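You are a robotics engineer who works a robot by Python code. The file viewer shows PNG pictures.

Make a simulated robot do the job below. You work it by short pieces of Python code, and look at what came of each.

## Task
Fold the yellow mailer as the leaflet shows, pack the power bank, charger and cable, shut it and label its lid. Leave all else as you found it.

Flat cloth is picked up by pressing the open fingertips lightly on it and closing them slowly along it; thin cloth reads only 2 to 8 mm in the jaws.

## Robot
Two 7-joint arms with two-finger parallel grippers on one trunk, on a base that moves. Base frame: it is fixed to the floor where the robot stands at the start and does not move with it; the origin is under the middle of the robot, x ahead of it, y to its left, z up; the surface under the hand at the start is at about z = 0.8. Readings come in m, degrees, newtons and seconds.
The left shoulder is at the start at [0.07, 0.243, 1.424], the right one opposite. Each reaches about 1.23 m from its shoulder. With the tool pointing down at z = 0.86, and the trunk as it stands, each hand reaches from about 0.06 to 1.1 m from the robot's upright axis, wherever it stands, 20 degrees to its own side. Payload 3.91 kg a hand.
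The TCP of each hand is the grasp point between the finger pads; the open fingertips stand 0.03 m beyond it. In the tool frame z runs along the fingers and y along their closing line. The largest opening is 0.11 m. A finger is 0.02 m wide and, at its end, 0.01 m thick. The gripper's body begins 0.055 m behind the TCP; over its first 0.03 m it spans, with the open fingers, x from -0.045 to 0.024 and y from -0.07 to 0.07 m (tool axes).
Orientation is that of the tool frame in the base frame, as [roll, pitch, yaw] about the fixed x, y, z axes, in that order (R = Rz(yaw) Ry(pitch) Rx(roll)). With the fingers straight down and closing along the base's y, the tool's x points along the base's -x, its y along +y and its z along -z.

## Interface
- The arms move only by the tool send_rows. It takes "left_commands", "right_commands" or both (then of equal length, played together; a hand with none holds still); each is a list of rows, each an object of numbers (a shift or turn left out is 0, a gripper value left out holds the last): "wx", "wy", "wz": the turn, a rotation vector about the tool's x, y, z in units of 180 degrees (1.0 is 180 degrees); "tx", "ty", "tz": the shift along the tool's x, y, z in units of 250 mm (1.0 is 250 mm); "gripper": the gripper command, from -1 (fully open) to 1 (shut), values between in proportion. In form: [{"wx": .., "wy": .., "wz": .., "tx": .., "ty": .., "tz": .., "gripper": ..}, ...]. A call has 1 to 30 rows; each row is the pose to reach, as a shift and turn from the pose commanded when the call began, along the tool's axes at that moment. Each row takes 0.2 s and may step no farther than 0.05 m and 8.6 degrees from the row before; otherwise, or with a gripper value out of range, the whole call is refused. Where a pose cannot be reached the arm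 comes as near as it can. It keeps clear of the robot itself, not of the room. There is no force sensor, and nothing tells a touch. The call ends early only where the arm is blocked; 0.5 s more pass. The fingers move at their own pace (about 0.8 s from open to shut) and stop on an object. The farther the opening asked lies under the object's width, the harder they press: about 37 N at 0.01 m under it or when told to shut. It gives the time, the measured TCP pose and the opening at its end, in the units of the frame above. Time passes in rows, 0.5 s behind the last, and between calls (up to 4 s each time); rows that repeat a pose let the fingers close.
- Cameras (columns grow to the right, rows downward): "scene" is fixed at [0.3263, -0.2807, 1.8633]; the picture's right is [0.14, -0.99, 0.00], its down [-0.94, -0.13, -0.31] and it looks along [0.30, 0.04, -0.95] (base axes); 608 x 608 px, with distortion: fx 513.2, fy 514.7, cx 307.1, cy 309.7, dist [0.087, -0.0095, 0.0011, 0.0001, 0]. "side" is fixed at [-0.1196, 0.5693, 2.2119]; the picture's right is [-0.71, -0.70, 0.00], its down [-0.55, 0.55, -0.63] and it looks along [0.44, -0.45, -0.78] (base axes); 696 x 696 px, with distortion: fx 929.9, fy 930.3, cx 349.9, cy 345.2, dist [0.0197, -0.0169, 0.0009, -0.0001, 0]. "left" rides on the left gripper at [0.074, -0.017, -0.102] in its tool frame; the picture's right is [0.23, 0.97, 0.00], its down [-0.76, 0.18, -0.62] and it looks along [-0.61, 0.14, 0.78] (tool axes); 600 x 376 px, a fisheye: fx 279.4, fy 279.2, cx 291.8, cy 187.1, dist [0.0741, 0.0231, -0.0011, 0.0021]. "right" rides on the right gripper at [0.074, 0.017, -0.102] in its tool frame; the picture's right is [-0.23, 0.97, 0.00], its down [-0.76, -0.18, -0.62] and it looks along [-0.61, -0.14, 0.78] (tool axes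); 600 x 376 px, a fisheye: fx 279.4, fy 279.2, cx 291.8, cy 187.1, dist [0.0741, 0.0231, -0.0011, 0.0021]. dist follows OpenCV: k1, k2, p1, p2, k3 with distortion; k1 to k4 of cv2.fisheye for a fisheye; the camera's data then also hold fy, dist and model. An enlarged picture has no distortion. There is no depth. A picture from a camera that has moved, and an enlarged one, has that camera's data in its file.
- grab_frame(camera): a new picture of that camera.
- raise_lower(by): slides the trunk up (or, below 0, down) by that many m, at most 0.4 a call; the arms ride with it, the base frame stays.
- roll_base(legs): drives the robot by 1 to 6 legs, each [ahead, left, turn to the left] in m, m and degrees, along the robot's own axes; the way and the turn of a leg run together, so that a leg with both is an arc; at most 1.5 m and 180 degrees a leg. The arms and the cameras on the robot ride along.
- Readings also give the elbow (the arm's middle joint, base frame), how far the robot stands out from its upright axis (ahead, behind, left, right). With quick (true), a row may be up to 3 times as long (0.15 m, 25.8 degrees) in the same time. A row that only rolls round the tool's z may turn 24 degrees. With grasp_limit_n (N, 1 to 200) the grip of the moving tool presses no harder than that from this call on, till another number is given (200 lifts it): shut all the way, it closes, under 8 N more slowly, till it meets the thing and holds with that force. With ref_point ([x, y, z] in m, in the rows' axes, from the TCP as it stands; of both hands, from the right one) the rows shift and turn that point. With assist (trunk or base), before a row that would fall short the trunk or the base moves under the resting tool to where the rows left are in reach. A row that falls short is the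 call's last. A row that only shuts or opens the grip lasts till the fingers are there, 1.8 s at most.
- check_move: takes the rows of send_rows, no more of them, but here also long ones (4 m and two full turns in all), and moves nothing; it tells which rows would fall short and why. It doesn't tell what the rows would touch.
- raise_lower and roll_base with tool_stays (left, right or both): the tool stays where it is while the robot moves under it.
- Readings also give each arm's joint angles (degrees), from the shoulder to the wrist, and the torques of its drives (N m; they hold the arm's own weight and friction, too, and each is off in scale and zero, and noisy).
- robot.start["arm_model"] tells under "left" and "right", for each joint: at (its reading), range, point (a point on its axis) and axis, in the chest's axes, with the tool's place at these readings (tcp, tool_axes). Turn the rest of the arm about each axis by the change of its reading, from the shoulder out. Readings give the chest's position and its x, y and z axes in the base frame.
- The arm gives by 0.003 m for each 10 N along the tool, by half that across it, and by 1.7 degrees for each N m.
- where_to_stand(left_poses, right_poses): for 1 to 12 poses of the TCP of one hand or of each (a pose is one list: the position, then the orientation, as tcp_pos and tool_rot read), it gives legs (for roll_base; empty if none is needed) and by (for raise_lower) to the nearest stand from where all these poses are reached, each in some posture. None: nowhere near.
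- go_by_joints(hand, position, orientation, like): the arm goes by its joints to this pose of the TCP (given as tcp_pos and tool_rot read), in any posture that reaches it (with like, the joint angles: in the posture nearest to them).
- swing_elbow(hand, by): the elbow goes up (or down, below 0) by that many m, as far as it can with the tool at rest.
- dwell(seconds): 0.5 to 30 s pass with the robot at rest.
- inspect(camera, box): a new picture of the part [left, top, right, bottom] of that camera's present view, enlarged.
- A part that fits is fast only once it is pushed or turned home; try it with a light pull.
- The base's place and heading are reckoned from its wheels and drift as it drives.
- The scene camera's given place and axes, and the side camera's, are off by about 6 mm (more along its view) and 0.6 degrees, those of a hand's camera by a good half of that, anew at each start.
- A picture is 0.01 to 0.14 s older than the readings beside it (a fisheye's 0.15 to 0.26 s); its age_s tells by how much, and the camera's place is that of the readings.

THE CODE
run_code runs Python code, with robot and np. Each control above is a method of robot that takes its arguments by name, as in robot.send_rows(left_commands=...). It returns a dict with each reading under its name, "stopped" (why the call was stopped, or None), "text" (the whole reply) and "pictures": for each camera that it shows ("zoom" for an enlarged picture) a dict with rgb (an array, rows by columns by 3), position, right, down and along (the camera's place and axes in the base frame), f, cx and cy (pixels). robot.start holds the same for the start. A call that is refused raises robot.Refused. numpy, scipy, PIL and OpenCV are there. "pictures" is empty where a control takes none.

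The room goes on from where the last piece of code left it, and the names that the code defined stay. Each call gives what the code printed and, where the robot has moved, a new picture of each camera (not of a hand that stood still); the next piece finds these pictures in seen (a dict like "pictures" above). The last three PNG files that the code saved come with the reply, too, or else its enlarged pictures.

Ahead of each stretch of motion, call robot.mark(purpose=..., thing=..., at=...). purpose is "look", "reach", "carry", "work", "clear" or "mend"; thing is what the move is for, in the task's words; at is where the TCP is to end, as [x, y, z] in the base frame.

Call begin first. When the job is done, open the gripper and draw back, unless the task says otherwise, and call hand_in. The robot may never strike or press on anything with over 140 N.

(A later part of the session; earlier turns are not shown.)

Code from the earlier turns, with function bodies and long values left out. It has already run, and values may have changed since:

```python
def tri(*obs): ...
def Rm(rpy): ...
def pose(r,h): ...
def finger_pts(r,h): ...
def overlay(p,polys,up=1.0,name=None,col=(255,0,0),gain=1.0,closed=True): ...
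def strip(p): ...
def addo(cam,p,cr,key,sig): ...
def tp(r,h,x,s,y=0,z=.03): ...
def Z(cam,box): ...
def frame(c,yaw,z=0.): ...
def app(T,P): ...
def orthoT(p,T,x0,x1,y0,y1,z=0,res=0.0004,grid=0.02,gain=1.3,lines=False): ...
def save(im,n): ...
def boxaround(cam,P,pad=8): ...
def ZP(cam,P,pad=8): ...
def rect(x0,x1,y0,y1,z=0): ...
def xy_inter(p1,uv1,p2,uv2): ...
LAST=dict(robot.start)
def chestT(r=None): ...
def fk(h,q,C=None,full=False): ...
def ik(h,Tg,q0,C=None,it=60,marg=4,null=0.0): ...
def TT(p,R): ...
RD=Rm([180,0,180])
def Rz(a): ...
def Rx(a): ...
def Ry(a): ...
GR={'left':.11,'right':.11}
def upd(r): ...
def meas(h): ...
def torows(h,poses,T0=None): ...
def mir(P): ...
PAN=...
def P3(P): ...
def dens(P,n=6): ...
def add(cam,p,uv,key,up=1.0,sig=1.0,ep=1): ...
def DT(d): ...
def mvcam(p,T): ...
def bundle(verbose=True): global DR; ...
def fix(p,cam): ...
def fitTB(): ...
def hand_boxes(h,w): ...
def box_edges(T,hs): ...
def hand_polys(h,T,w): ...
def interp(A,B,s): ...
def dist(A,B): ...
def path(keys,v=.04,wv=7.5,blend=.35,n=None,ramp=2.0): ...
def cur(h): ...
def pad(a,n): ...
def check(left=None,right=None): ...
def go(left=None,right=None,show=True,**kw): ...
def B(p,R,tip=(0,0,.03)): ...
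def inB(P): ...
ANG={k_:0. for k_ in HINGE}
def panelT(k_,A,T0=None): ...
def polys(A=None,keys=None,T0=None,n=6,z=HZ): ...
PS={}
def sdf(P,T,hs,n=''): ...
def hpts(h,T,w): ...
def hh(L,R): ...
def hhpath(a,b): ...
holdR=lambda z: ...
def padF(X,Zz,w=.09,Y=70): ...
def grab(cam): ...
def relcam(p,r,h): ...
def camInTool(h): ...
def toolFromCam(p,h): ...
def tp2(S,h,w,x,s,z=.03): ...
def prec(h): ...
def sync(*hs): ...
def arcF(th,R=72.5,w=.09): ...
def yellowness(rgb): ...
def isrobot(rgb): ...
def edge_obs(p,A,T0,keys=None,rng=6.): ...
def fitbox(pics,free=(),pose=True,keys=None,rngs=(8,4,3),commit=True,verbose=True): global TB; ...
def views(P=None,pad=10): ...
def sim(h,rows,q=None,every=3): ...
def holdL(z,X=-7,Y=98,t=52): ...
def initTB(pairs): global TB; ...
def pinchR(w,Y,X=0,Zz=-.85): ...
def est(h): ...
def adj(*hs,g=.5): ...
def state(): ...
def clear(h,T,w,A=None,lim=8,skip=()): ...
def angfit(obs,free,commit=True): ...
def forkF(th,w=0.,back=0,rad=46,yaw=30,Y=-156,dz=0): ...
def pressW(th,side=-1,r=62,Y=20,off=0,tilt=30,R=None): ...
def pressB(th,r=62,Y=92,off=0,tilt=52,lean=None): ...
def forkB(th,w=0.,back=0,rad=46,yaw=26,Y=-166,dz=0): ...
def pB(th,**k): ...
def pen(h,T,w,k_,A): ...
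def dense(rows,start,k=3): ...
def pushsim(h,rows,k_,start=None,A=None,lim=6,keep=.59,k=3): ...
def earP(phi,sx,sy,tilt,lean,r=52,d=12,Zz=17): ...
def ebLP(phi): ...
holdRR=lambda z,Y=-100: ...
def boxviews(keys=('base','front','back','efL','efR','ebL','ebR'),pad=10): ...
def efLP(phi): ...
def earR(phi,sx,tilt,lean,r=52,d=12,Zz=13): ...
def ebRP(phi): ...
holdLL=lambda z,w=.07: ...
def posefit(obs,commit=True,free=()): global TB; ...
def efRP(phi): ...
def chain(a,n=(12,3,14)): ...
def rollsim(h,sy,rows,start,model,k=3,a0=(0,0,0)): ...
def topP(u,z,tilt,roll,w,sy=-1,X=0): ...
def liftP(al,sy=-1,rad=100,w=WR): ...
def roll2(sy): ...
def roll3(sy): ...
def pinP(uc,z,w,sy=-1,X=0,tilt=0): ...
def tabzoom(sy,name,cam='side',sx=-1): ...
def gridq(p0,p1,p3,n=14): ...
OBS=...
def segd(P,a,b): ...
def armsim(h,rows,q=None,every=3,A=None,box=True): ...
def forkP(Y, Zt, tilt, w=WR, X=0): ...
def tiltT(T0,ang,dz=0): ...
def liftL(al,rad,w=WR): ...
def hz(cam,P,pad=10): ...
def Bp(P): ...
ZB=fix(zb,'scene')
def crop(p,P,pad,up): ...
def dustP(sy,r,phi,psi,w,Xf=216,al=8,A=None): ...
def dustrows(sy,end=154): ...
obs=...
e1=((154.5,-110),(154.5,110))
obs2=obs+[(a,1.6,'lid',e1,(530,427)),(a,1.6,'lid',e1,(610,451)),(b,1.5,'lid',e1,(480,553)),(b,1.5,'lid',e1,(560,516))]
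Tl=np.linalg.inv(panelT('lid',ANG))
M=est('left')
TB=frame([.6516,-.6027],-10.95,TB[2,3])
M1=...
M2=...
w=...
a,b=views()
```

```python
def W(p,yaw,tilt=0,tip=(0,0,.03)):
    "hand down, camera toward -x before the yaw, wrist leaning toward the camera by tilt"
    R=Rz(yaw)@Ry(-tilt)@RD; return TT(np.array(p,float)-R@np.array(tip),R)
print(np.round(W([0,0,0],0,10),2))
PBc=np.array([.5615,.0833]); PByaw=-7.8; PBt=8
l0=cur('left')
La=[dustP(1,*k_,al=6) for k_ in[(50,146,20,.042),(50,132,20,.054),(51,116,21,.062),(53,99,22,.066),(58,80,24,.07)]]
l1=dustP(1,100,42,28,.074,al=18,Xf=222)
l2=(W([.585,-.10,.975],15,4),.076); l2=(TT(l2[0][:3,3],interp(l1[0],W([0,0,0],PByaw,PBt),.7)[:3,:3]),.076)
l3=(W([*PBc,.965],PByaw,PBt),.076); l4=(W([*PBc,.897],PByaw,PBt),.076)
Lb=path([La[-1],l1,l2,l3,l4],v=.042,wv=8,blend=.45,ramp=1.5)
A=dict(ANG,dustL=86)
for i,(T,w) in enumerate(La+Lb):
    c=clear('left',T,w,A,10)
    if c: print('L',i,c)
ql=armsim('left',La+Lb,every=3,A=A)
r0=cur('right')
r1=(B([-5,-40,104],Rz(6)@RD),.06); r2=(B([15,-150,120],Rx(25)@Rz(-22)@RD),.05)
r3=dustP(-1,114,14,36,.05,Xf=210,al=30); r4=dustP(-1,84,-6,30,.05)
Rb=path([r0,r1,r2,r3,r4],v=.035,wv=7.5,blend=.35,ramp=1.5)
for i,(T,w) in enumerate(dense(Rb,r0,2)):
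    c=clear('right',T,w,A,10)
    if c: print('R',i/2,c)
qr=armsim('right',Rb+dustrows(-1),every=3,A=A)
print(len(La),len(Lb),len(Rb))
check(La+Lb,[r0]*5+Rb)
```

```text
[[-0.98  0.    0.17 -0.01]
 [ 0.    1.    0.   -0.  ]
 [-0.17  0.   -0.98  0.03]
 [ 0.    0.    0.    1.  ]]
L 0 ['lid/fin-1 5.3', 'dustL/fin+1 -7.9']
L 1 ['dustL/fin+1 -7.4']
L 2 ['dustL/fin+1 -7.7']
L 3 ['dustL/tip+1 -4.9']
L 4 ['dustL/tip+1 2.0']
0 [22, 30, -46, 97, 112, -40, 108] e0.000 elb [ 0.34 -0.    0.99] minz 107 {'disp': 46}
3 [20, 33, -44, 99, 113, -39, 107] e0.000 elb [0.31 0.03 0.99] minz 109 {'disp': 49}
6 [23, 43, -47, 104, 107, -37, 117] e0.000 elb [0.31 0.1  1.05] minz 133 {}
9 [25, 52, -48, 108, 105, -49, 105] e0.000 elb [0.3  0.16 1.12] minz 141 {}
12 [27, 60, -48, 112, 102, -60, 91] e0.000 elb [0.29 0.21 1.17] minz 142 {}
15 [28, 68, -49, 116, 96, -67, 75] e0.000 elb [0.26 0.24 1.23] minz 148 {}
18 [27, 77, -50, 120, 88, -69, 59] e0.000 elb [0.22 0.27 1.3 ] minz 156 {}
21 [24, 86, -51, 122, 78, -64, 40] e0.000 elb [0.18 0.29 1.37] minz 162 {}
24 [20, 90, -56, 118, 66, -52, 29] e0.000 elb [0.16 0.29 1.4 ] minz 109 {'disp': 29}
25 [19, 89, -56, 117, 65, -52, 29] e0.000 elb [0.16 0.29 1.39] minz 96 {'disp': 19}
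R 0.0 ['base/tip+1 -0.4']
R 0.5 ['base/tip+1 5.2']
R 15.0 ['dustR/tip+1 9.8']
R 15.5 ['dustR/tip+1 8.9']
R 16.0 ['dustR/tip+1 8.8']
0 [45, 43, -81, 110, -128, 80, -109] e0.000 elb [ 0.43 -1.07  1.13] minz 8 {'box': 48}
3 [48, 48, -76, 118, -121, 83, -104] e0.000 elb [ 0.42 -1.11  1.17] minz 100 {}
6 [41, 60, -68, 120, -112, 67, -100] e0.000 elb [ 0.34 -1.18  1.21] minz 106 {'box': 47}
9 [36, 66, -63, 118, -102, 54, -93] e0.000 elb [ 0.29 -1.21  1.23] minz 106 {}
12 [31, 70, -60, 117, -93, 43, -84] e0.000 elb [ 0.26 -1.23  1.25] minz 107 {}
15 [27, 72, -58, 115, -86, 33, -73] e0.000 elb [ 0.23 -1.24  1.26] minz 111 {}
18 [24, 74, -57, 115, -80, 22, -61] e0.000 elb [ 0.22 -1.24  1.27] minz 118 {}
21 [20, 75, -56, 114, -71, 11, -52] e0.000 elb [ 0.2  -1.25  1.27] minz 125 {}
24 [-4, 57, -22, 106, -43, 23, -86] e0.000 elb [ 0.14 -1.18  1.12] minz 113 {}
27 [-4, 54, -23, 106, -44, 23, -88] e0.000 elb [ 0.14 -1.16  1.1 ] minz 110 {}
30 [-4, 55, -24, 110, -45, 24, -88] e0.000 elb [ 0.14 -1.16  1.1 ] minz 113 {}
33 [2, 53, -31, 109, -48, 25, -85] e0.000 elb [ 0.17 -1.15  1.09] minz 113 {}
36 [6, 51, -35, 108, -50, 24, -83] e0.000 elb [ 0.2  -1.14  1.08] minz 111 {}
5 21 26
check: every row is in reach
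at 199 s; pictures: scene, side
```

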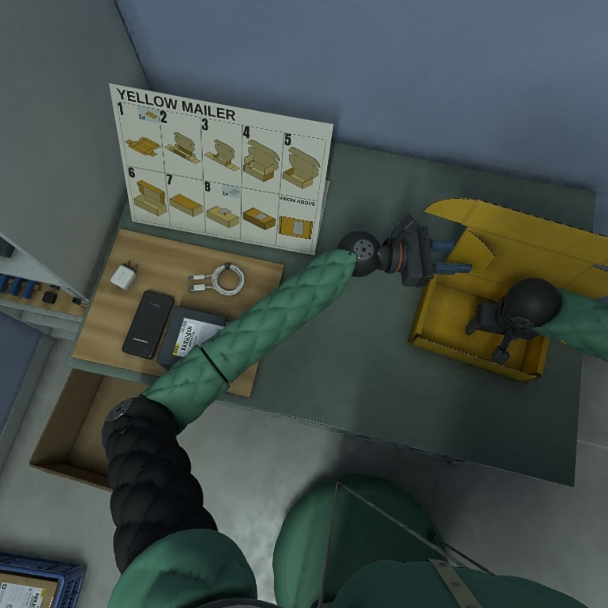

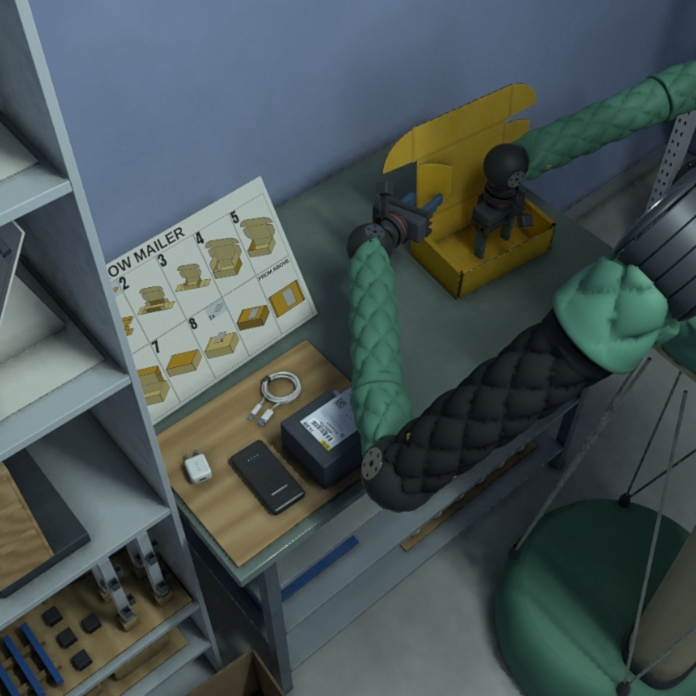

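```python
def dustrowsR(end=153):
    K=[(62,-10,12,.06),(58,2,12,.064),(56,20,13,.068),(55,40,14,.07),(54,60,15,.072),(53,80,16,.074),(52,99,17,.074),(51,115,18,.072),(50,128,19,.065),(50,138,20,.052),(50,146,20,.041),(50,end,20,.0332+(153-end)*.0006)]
    return [dustP(-1,*k_,al=al) for k_,al in zip(K,np.linspace(14,5,len(K)))]
r3=dustP(-1,112,16,10,.055,Xf=208,al=32); r4=dustP(-1,84,-8,12,.06,al=15)
r2=(B([15,-150,120],Rx(25)@Rz(-28)@RD),.05)
Rb=path([r0,r1,r2,r3,r4],v=.035,wv=7.5,blend=.35,ramp=1.5)
for i,(T,w) in enumerate(dense(Rb,r0,2)):
    c=clear('right',T,w,A,10)
    if c: print('R',i/2,c)
qr=armsim('right',Rb+dustrowsR(),every=3,A=A)
print(len(Rb))
```

```text
R 0.0 ['base/tip+1 -0.5']
R 0.5 ['base/tip+1 5.1']
R 12.5 ['dustR/fin+1 9.3']
R 13.0 ['dustR/fin+1 5.1']
R 13.5 ['dustR/fin+1 4.7']
R 14.0 ['dustR/tip+1 3.8']
R 14.5 ['dustR/tip+1 2.3']
R 15.0 ['dustR/tip+1 0.3']
R 15.5 ['dustR/tip+1 1.5']
R 16.0 ['dustR/tip+1 6.8']
0 [45, 43, -81, 110, -128, 80, -109] e0.000 elb [ 0.43 -1.07  1.13] minz 8 {'box': 48}
3 [48, 48, -76, 118, -122, 84, -104] e0.000 elb [ 0.42 -1.11  1.17] minz 99 {}
6 [42, 58, -69, 120, -114, 70, -97] e0.000 elb [ 0.35 -1.17  1.2 ] minz 106 {'box': 45}
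9 [36, 65, -63, 118, -102, 57, -92] e0.000 elb [ 0.3  -1.21  1.23] minz 106 {}
12 [33, 68, -60, 114, -88, 50, -87] e0.000 elb [ 0.27 -1.22  1.24] minz 109 {}
15 [29, 69, -57, 109, -73, 45, -82] e0.000 elb [ 0.25 -1.23  1.24] minz 114 {}
18 [25, 70, -54, 106, -58, 40, -79] e0.000 elb [ 0.24 -1.23  1.24] minz 123 {}
21 [17, 63, -44, 98, -37, 40, -91] e0.000 elb [ 0.23 -1.2   1.18] minz 122 {}
24 [15, 61, -42, 99, -34, 39, -94] e0.000 elb [ 0.23 -1.19  1.16] minz 116 {}
27 [9, 61, -40, 105, -32, 31, -97] e0.000 elb [ 0.2  -1.19  1.15] minz 116 {}
30 [10, 57, -41, 107, -34, 25, -96] e0.000 elb [ 0.21 -1.17  1.12] minz 112 {}
33 [9, 54, -40, 107, -34, 22, -98] e0.000 elb [ 0.21 -1.16  1.1 ] minz 107 {}
34 [9, 53, -40, 107, -33, 22, -98] e0.000 elb [ 0.21 -1.15  1.09] minz 106 {}
23
at 199 s; pictures: none, as the robot has not moved
```

```python
r3=dustP(-1,120,12,10,.05,Xf=208,al=32); r4=dustP(-1,86,-8,12,.06,al=15)
r2=(B([10,-175,120],Rx(28)@Rz(-30)@RD),.045)
Rb=path([r0,r1,r2,r3,r4],v=.035,wv=7.5,blend=.35,ramp=1.5)
for i,(T,w) in enumerate(dense(Rb,r0,2)):
    c=clear('right',T,w,A,10)
    if c: print('R',i/2,c)
    assert i<3 or not clear('right',T,w,A,6)
robot.mark(purpose='clear',thing='left dust flap of the mailer lid',at=La[-1][0][:3,3].tolist())
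go(La,None,show=False)
robot.mark(purpose='reach',thing='power bank',at=Lb[-1][0][:3,3].tolist())
go(Lb,Rb)
ANG['dustL']=86
a,b=views()
x=fitbox([a,b],free=('back','lid','dustL'),keys=['lid','flap','lockL','lockR','dustR','outR','outL','dustL'],rngs=(8,4,3),commit=True)
overlay(a,polys(),1.3,'a.png',gain=1.4); overlay(b,polys(),1.3,'b.png',gain=1.4)
def rect(c,yaw,L,Wd,z): return np.array([[*(np.array(c)+Rz(yaw)[:2,:2]@[sx*L/2,sy*Wd/2]),z] for sx,sy in[(1,1),(1,-1),(-1,-1),(-1,1)]])
pl=grab('left'); overlay(pl,[dens(rect([.5615,.0826],-7.84,.14,.068,.8165),8)],2,'c.png',gain=1.5)
```

```text
R 0.0 ['base/tip+1 -0.5']
R 0.5 ['base/tip+1 5.1']
left tipsB [[-218.6, 617.6, 93.7], [-223.1, 693.3, 93.9]] w 0.0758 dev [-0.9 -0.  -0.7] deg [0.1 0.1 0.1] q [17, 89, -55, 118, 65, -50, 29] elb [0.17 0.29 1.39]
right tipsB [[102.8, -198.2, 136.3], [161.1, -210.9, 130.4]] w 0.0599 dev [-1.1 -1.6  0.5] deg [-0.1  0.  -0.2] q [16, 63, -42, 98, -34, 40, -94] elb [ 0.23 -1.21  1.18]
fit [ 651.48 -602.86  -11.12   86.37   -2.53   86.  ] {'back': np.float64(86.4), 'lid': np.float64(-2.5), 'dustL': np.float64(86.0)} n [82, 120] med 0.31
at 206 s; pictures: scene, right, left, side, a.png, b.png, c.png
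```

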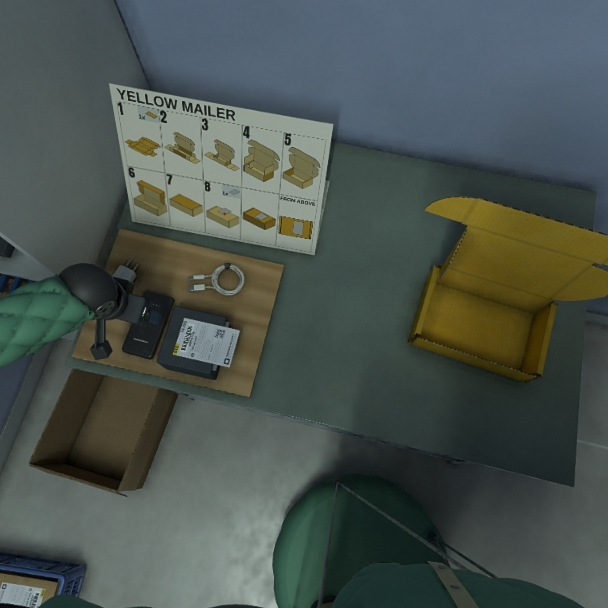

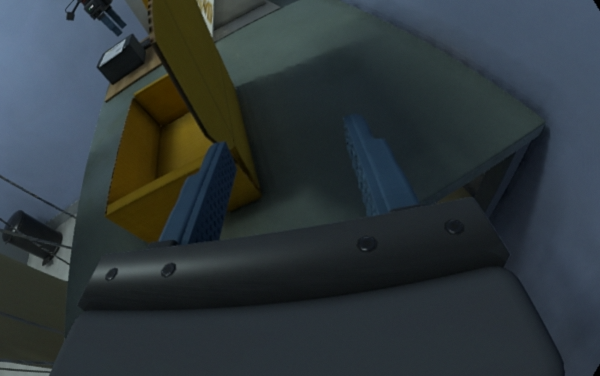

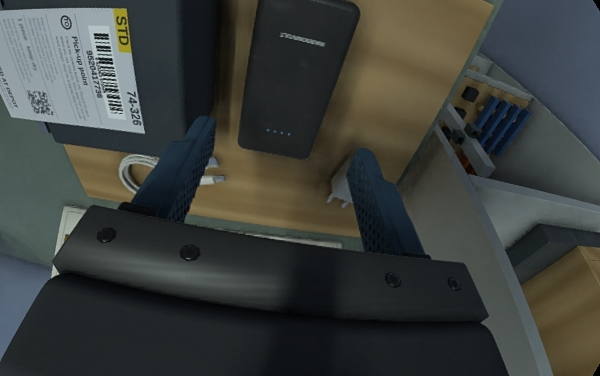

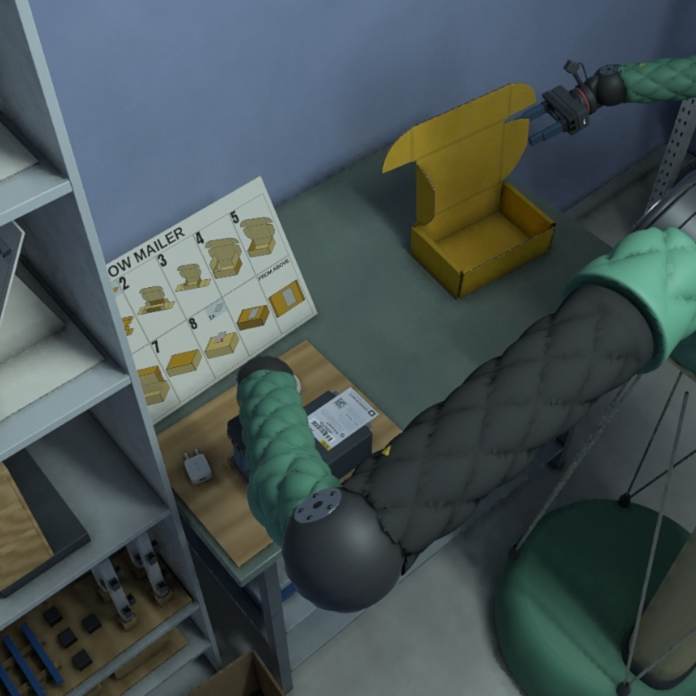

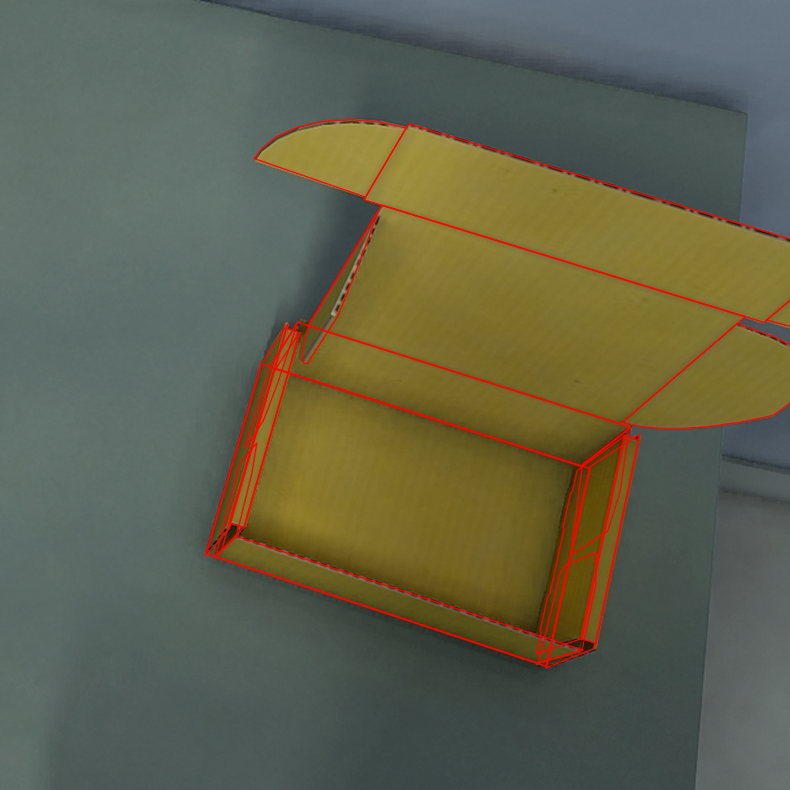

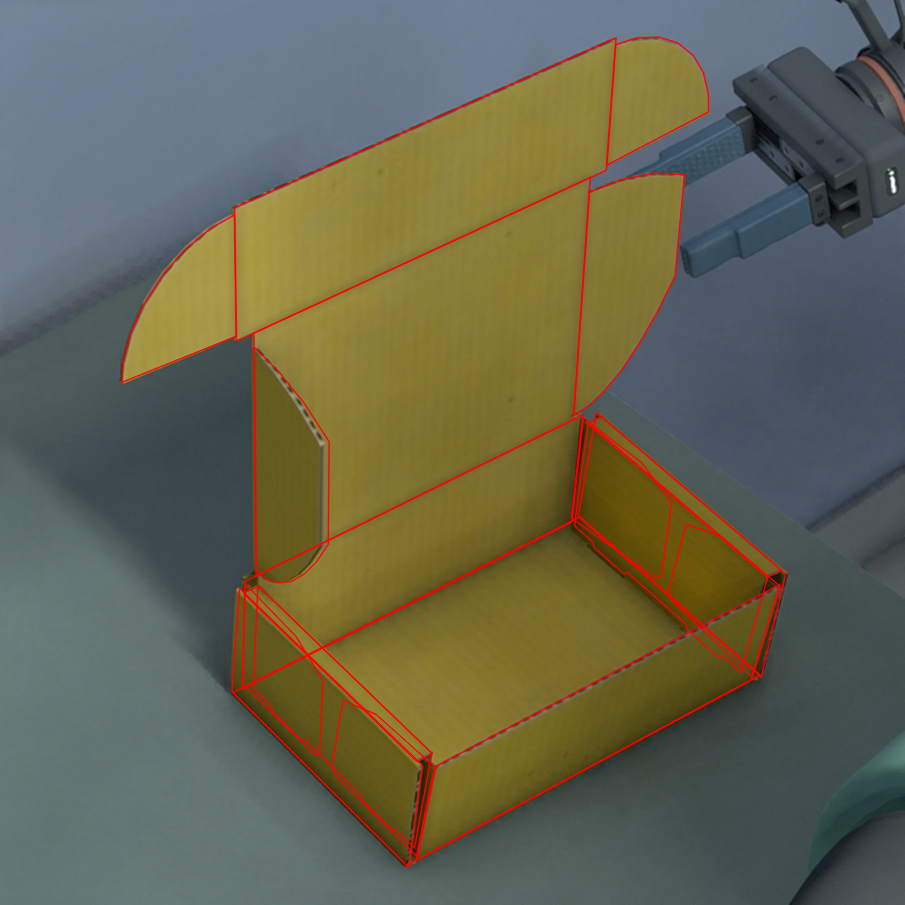

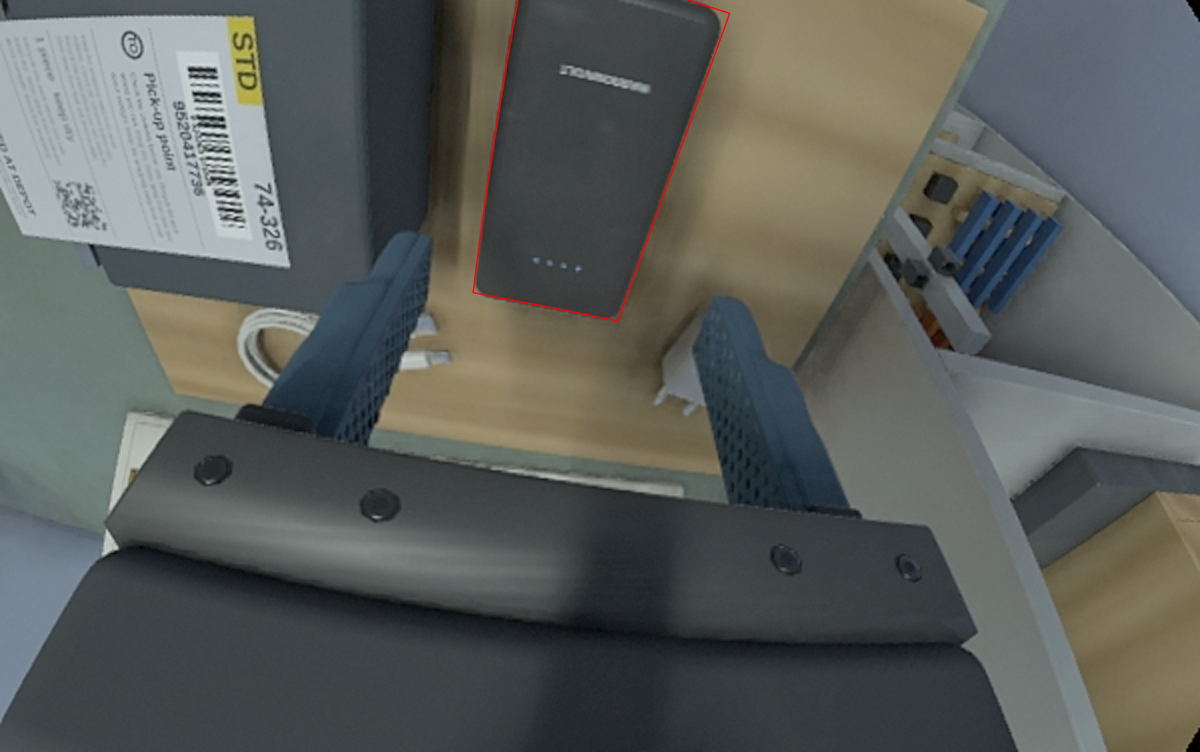

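```python
ANG['dustL']=84
adj('left',g=.6)
PL=pl; lab1=hz('left',np.array([[.569,-.007,.883],[.56,-.121,.883],[.484,-.114,.883],[.493,0,.883]]),6)
l0=cur('left'); g0=(W([.5615,.0832,.8088],PByaw,PBt),.076)
D1=path([l0,g0],v=.025,ramp=2)
robot.mark(purpose='reach',thing='power bank',at=g0[0][:3,3].tolist())
go(D1+[(g0[0],.054)],None,grasp_limit_n=35)
pl=grab('left'); overlay(pl,[dens(rect([.5615,.0826],-7.84,.14,.068,.8165),8)],2,'c.png',gain=1.5)
```

```text
left tipsB [[-219.7, 622.3, 7.5], [-223.7, 689.7, 7.5]] w 0.0675 dev [-1.3  0.2  1.2] deg [-0.  -0.3  0.1] q [14, 82, -56, 111, 59, -47, 29] elb [0.18 0.28 1.33]
right tipsB [[103.2, -197.6, 135.5], [161.4, -210.4, 129.5]] w 0.0599 dev [-0.3 -1.7 -0.4] deg [-0.   0.1 -0.3] q [16, 63, -42, 98, -34, 40, -94] elb [ 0.23 -1.21  1.18]
at 208 s; pictures: scene, left, side, c.png
```

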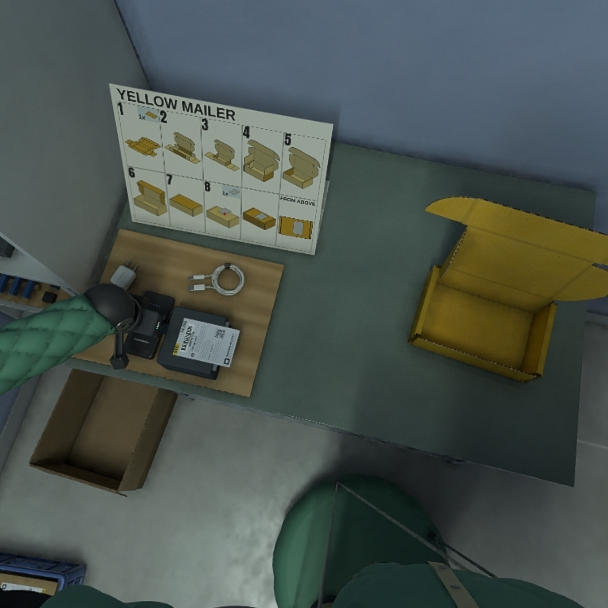

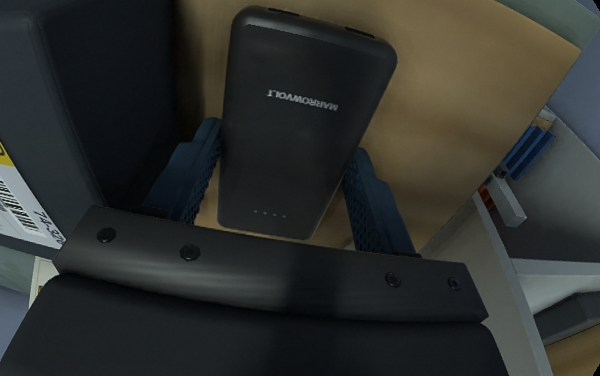

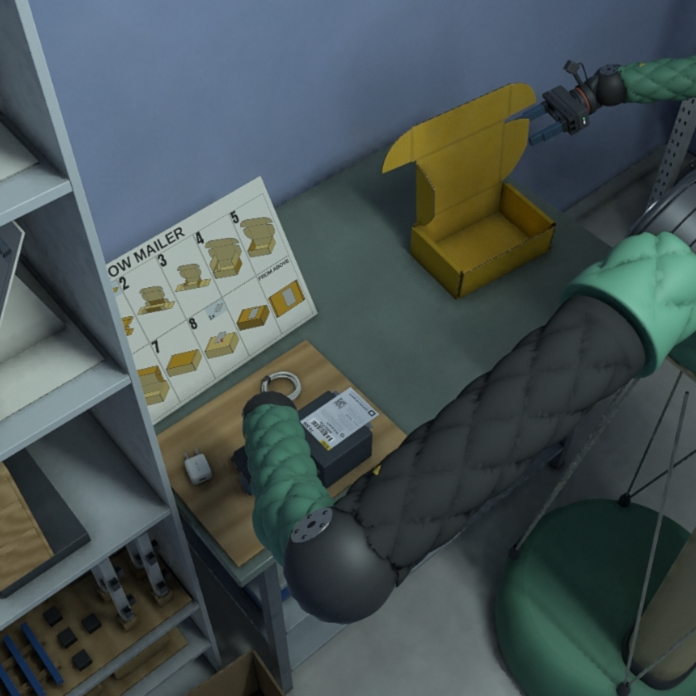

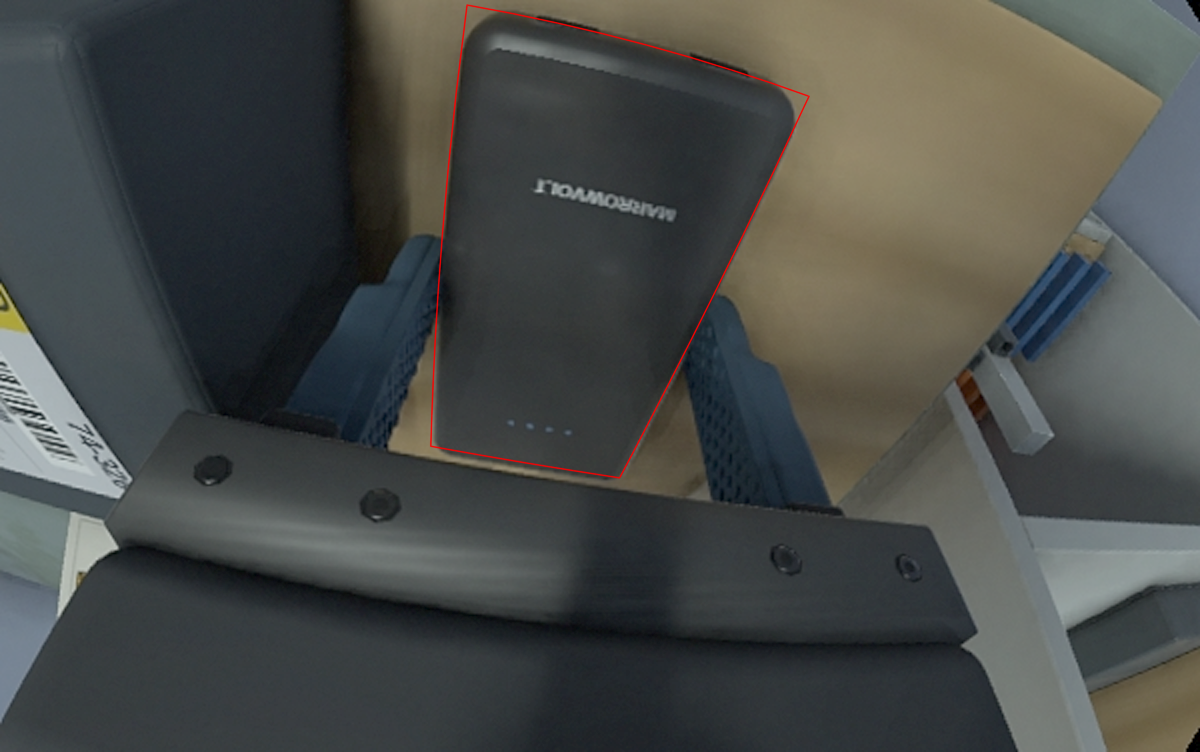

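```python
def WB(p,yaw=0,tilt=0): return B(p,Rz(yaw)@Ry(-tilt)@RD)
l0=cur('left'); wg=.054
K=[l0,(W([.5615,.086,.945],PByaw,PBt),wg),(WB([-85,150,118],0,PBt),wg),(WB([-62,48,104],0,PBt),wg),(WB([-1,46,98],0,PBt),wg)]
C1=path(K,v=.04,blend=.3,ramp=2.5)
PBT=np.linalg.inv(l0[0])@TT([.5615,.0832,.8132],Rz(PByaw)); PBh=np.array([.07,.034,.008])
Pbox=np.concatenate([app(panelT(k_,ANG),PS[k_]) for k_ in PAN])
for i,(T,w) in enumerate(dense(C1,l0,2)):
    d1=sdf(Pbox,T@PBT,PBh,'x').min(); d2=sdf(OBS['disp'],T@PBT,PBh,'x').min(); c=clear('left',T,.068,ANG,12)
    if min(d1,d2)<.025 or c: print(i/2,np.round(inB(app(T,[0,0,.03]))),round(d1*1000),round(d2*1000),c)
armsim('left',[(T,.068) for T,w in C1]+[(WB([-1,46,z],0,PBt),.075) for z in (70,40,5)],every=4)
print(len(C1))
```

```text
20.0 [-48.  55. 103.] 25 369 []
20.5 [-32.  47. 101.] 23 379 []
21.0 [-20.  47. 100.] 21 382 []
21.5 [-9. 46. 99.] 20 385 []
22.0 [-5. 46. 98.] 18 386 []
22.5 [-1. 46. 98.] 15 387 []
0 [15, 82, -56, 111, 60, -49, 29] e0.000 elb [0.17 0.29 1.32] minz 15 {'disp': 13}
4 [19, 88, -52, 122, 65, -57, 32] e0.000 elb [0.16 0.29 1.38] minz 131 {'disp': 47}
8 [23, 73, -51, 129, 55, -74, 44] e0.000 elb [0.22 0.26 1.26] minz 135 {'disp': 50}
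12 [28, 55, -56, 130, 46, -89, 53] e0.000 elb [0.3  0.18 1.13] minz 127 {}
16 [32, 37, -62, 125, 40, -99, 59] e0.000 elb [0.38 0.05 1.05] minz 119 {}
20 [36, 21, -66, 113, 36, -102, 61] e0.000 elb [ 0.44 -0.08  1.01] minz 102 {}
24 [35, 20, -68, 105, 34, -95, 58] e0.000 elb [ 0.44 -0.09  1.01] minz 41 {'box': 49}
25 [34, 20, -69, 102, 32, -92, 57] e0.000 elb [ 0.43 -0.09  1.  ] minz 6 {'box': 41}
23
at 208 s; pictures: none, as the robot has not moved
```

```python
tq0=np.array(LAST['left_joint torques'])
robot.mark(purpose='carry',thing='power bank',at=C1[-1][0][:3,3].tolist())
go(C1,None)
pl=grab('left'); M=est('left')
PBo=np.array([[.07,.034,.0033],[.07,-.034,.0033],[-.07,-.034,.0033],[-.07,.034,.0033]])
overlay(pl,[dens(app(M@PBT,PBo),8)]+polys(keys=['front','back','base']),2,'c.png',gain=1.6)
a,b=boxviews(pad=20); overlay(a,[dens(app(M@PBT,PBo),8)]+polys(keys=['front','back']),1.3,'a.png',gain=1.4); overlay(b,[dens(app(M@PBT,PBo),8)]+polys(keys=['front','back']),1.3,'b.png',gain=1.4)
print(np.round(inB(app(M@PBT,PBo)),1))
```

```text
left tipsB [[-0.6, 11.0, 99.0], [-0.8, 78.5, 98.9]] w 0.0675 dev [ 0.2 -1.2  0.9] deg [-0.  -0.1  0.1] q [38, 22, -67, 111, 37, -100, 61] elb [ 0.46 -0.09  1.03]
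right tipsB [[103.5, -199.5, 135.3], [161.8, -212.3, 129.4]] w 0.0599 dev [ 0.1 -3.6 -0.6] deg [ 0.   0.1 -0.3] q [16, 63, -42, 99, -34, 39, -94] elb [ 0.23 -1.21  1.18]
[[ 69.2  78.9 106.8]
 [ 69.4  10.9 106.8]
 [-70.6  10.6 106.5]
 [-70.8  78.6 106.5]]
at 214 s; pictures: scene, left, side, c.png, a.png, b.png
```

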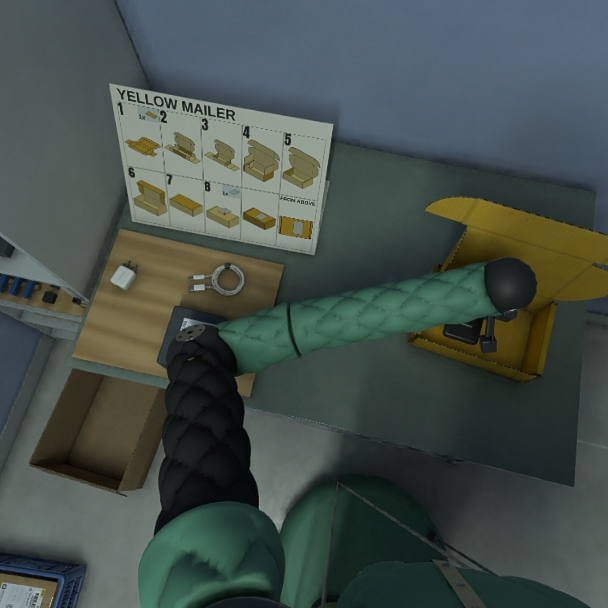

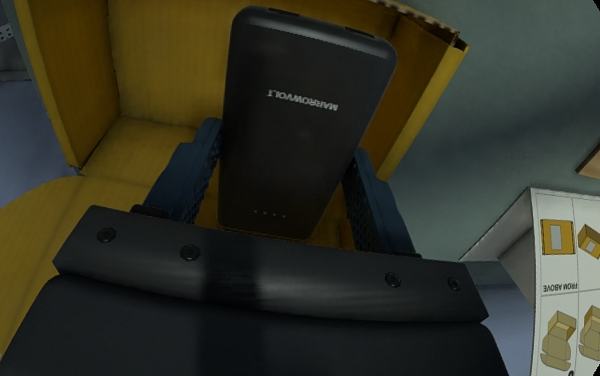

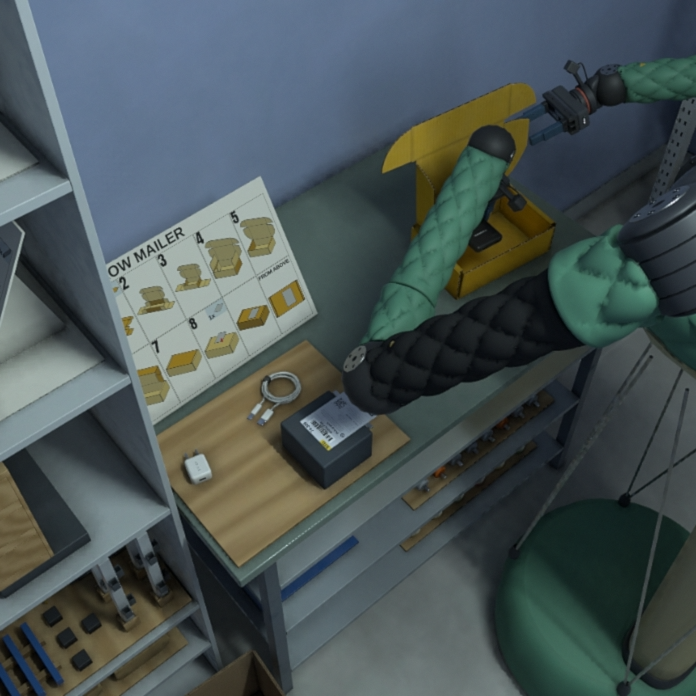

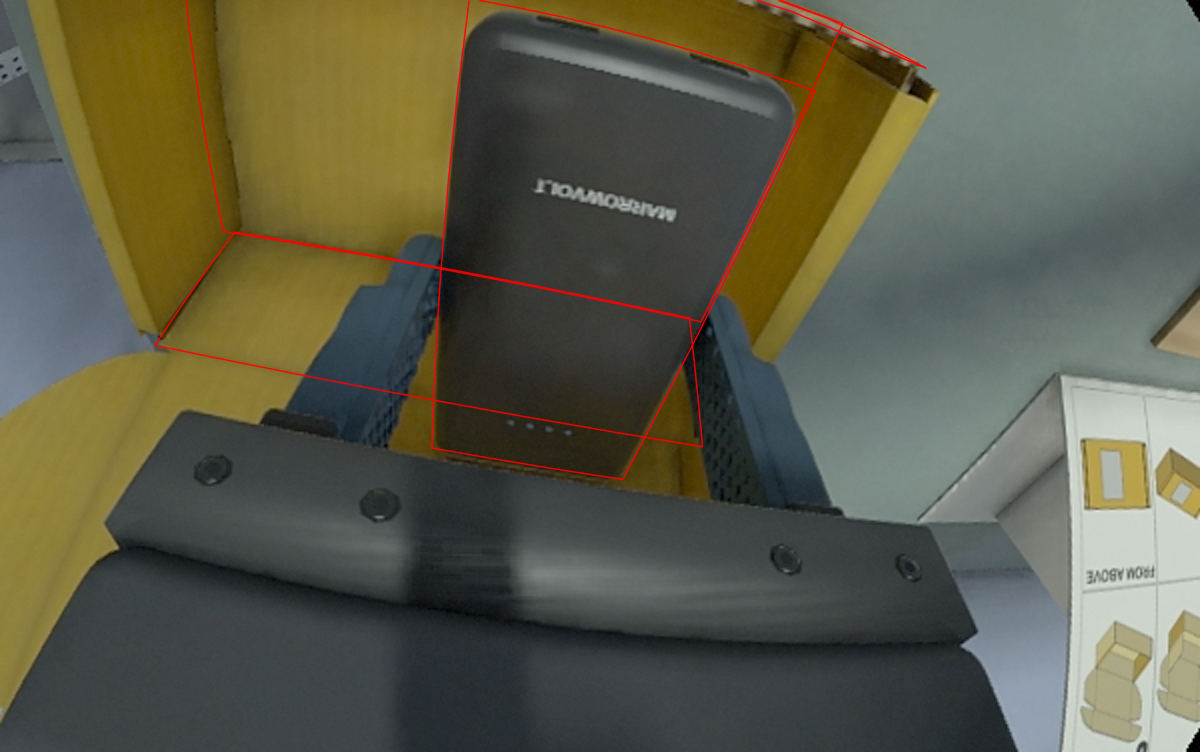

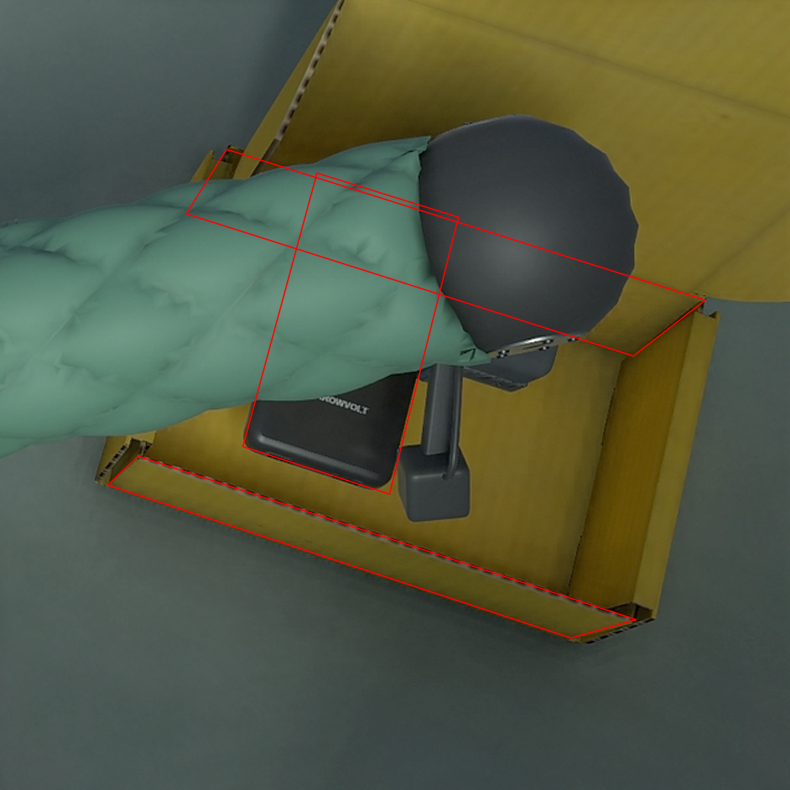

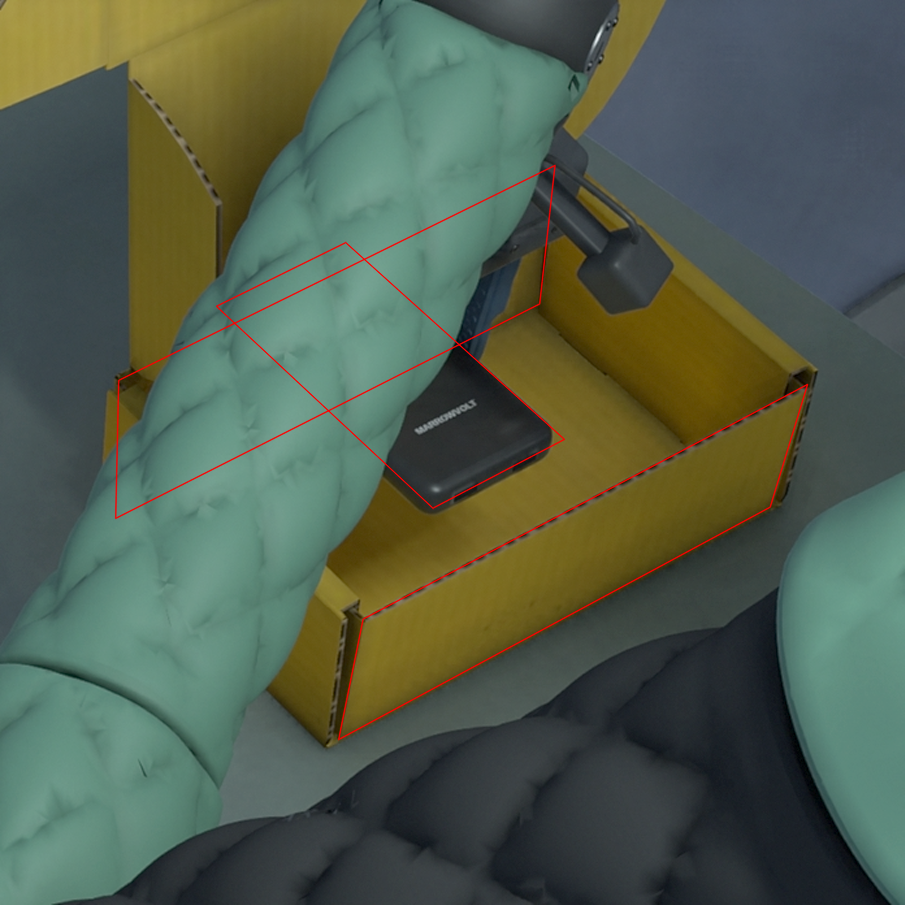

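```python
l0=cur('left'); p1=(WB([-.5,51,60],0,PBt),wg); p2=(WB([-.3,51.5,4],0,PBt),wg)
D2=path([l0,p1,p2],v=.022,ramp=2.5)
robot.mark(purpose='carry',thing='power bank into the mailer',at=p2[0][:3,3].tolist())
go(D2,None)
robot.mark(purpose='clear',thing='power bank',at=p2[0][:3,3].tolist())
go([(p2[0],.077)],None)
pl=grab('left'); overlay(pl,polys(keys=['front','back','base']),2,'c.png',gain=1.6)
overlay(PL,[dens(np.array([[.605,.24,.6],[.605,.24,1.2]]),20),dens(np.array([[.605,.24,.9],[1.0,.205,.9]]),20),dens(rect([.656,.1575],-19.5,.042,.035,.826),4)],2,'a.png',gain=1.5,closed=False)
overlay(ZB,[dens(np.array([[.605,.24,.6],[.605,.24,1.2]]),20)],1,'b.png',closed=False)
ps=grab('scene'); overlay(ps,[dens(np.array([[.605,.24,.6],[.605,.24,1.4]]),20),dens(np.array([[.605,.24,.8],[1.0,.205,.8]]),20)],1.6,'b.png',closed=False)
```

```text
left tipsB [[0.2, 18.3, 4.6], [0.1, 85.8, 4.5]] w 0.0675 dev [0.4 0.6 0.5] deg [-0.  -0.2  0.1] q [35, 22, -70, 105, 33, -91, 59] elb [ 0.43 -0.08  1.01]
right tipsB [[103.5, -199.7, 135.3], [161.8, -212.3, 129.4]] w 0.0599 dev [ 0.1 -3.7 -0.6] deg [ 0.   0.1 -0.3] q [16, 63, -42, 99, -34, 39, -94] elb [ 0.23 -1.21  1.18]
left tipsB [[0.1, 13.3, 4.4], [-0.1, 90.9, 4.3]] w 0.0776 dev [0.3 0.7 0.4] deg [-0.  -0.1  0.1] q [34, 22, -70, 104, 33, -91, 59] elb [ 0.43 -0.08  1.01]
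right tipsB [[103.5, -199.7, 135.2], [161.8, -212.3, 129.3]] w 0.0599 dev [ 0.1 -3.7 -0.7] deg [ 0.   0.1 -0.3] q [16, 63, -42, 99, -34, 39, -94] elb [ 0.23 -1.21  1.18]
at 216 s; pictures: scene, left, side, c.png, a.png, b.png
```

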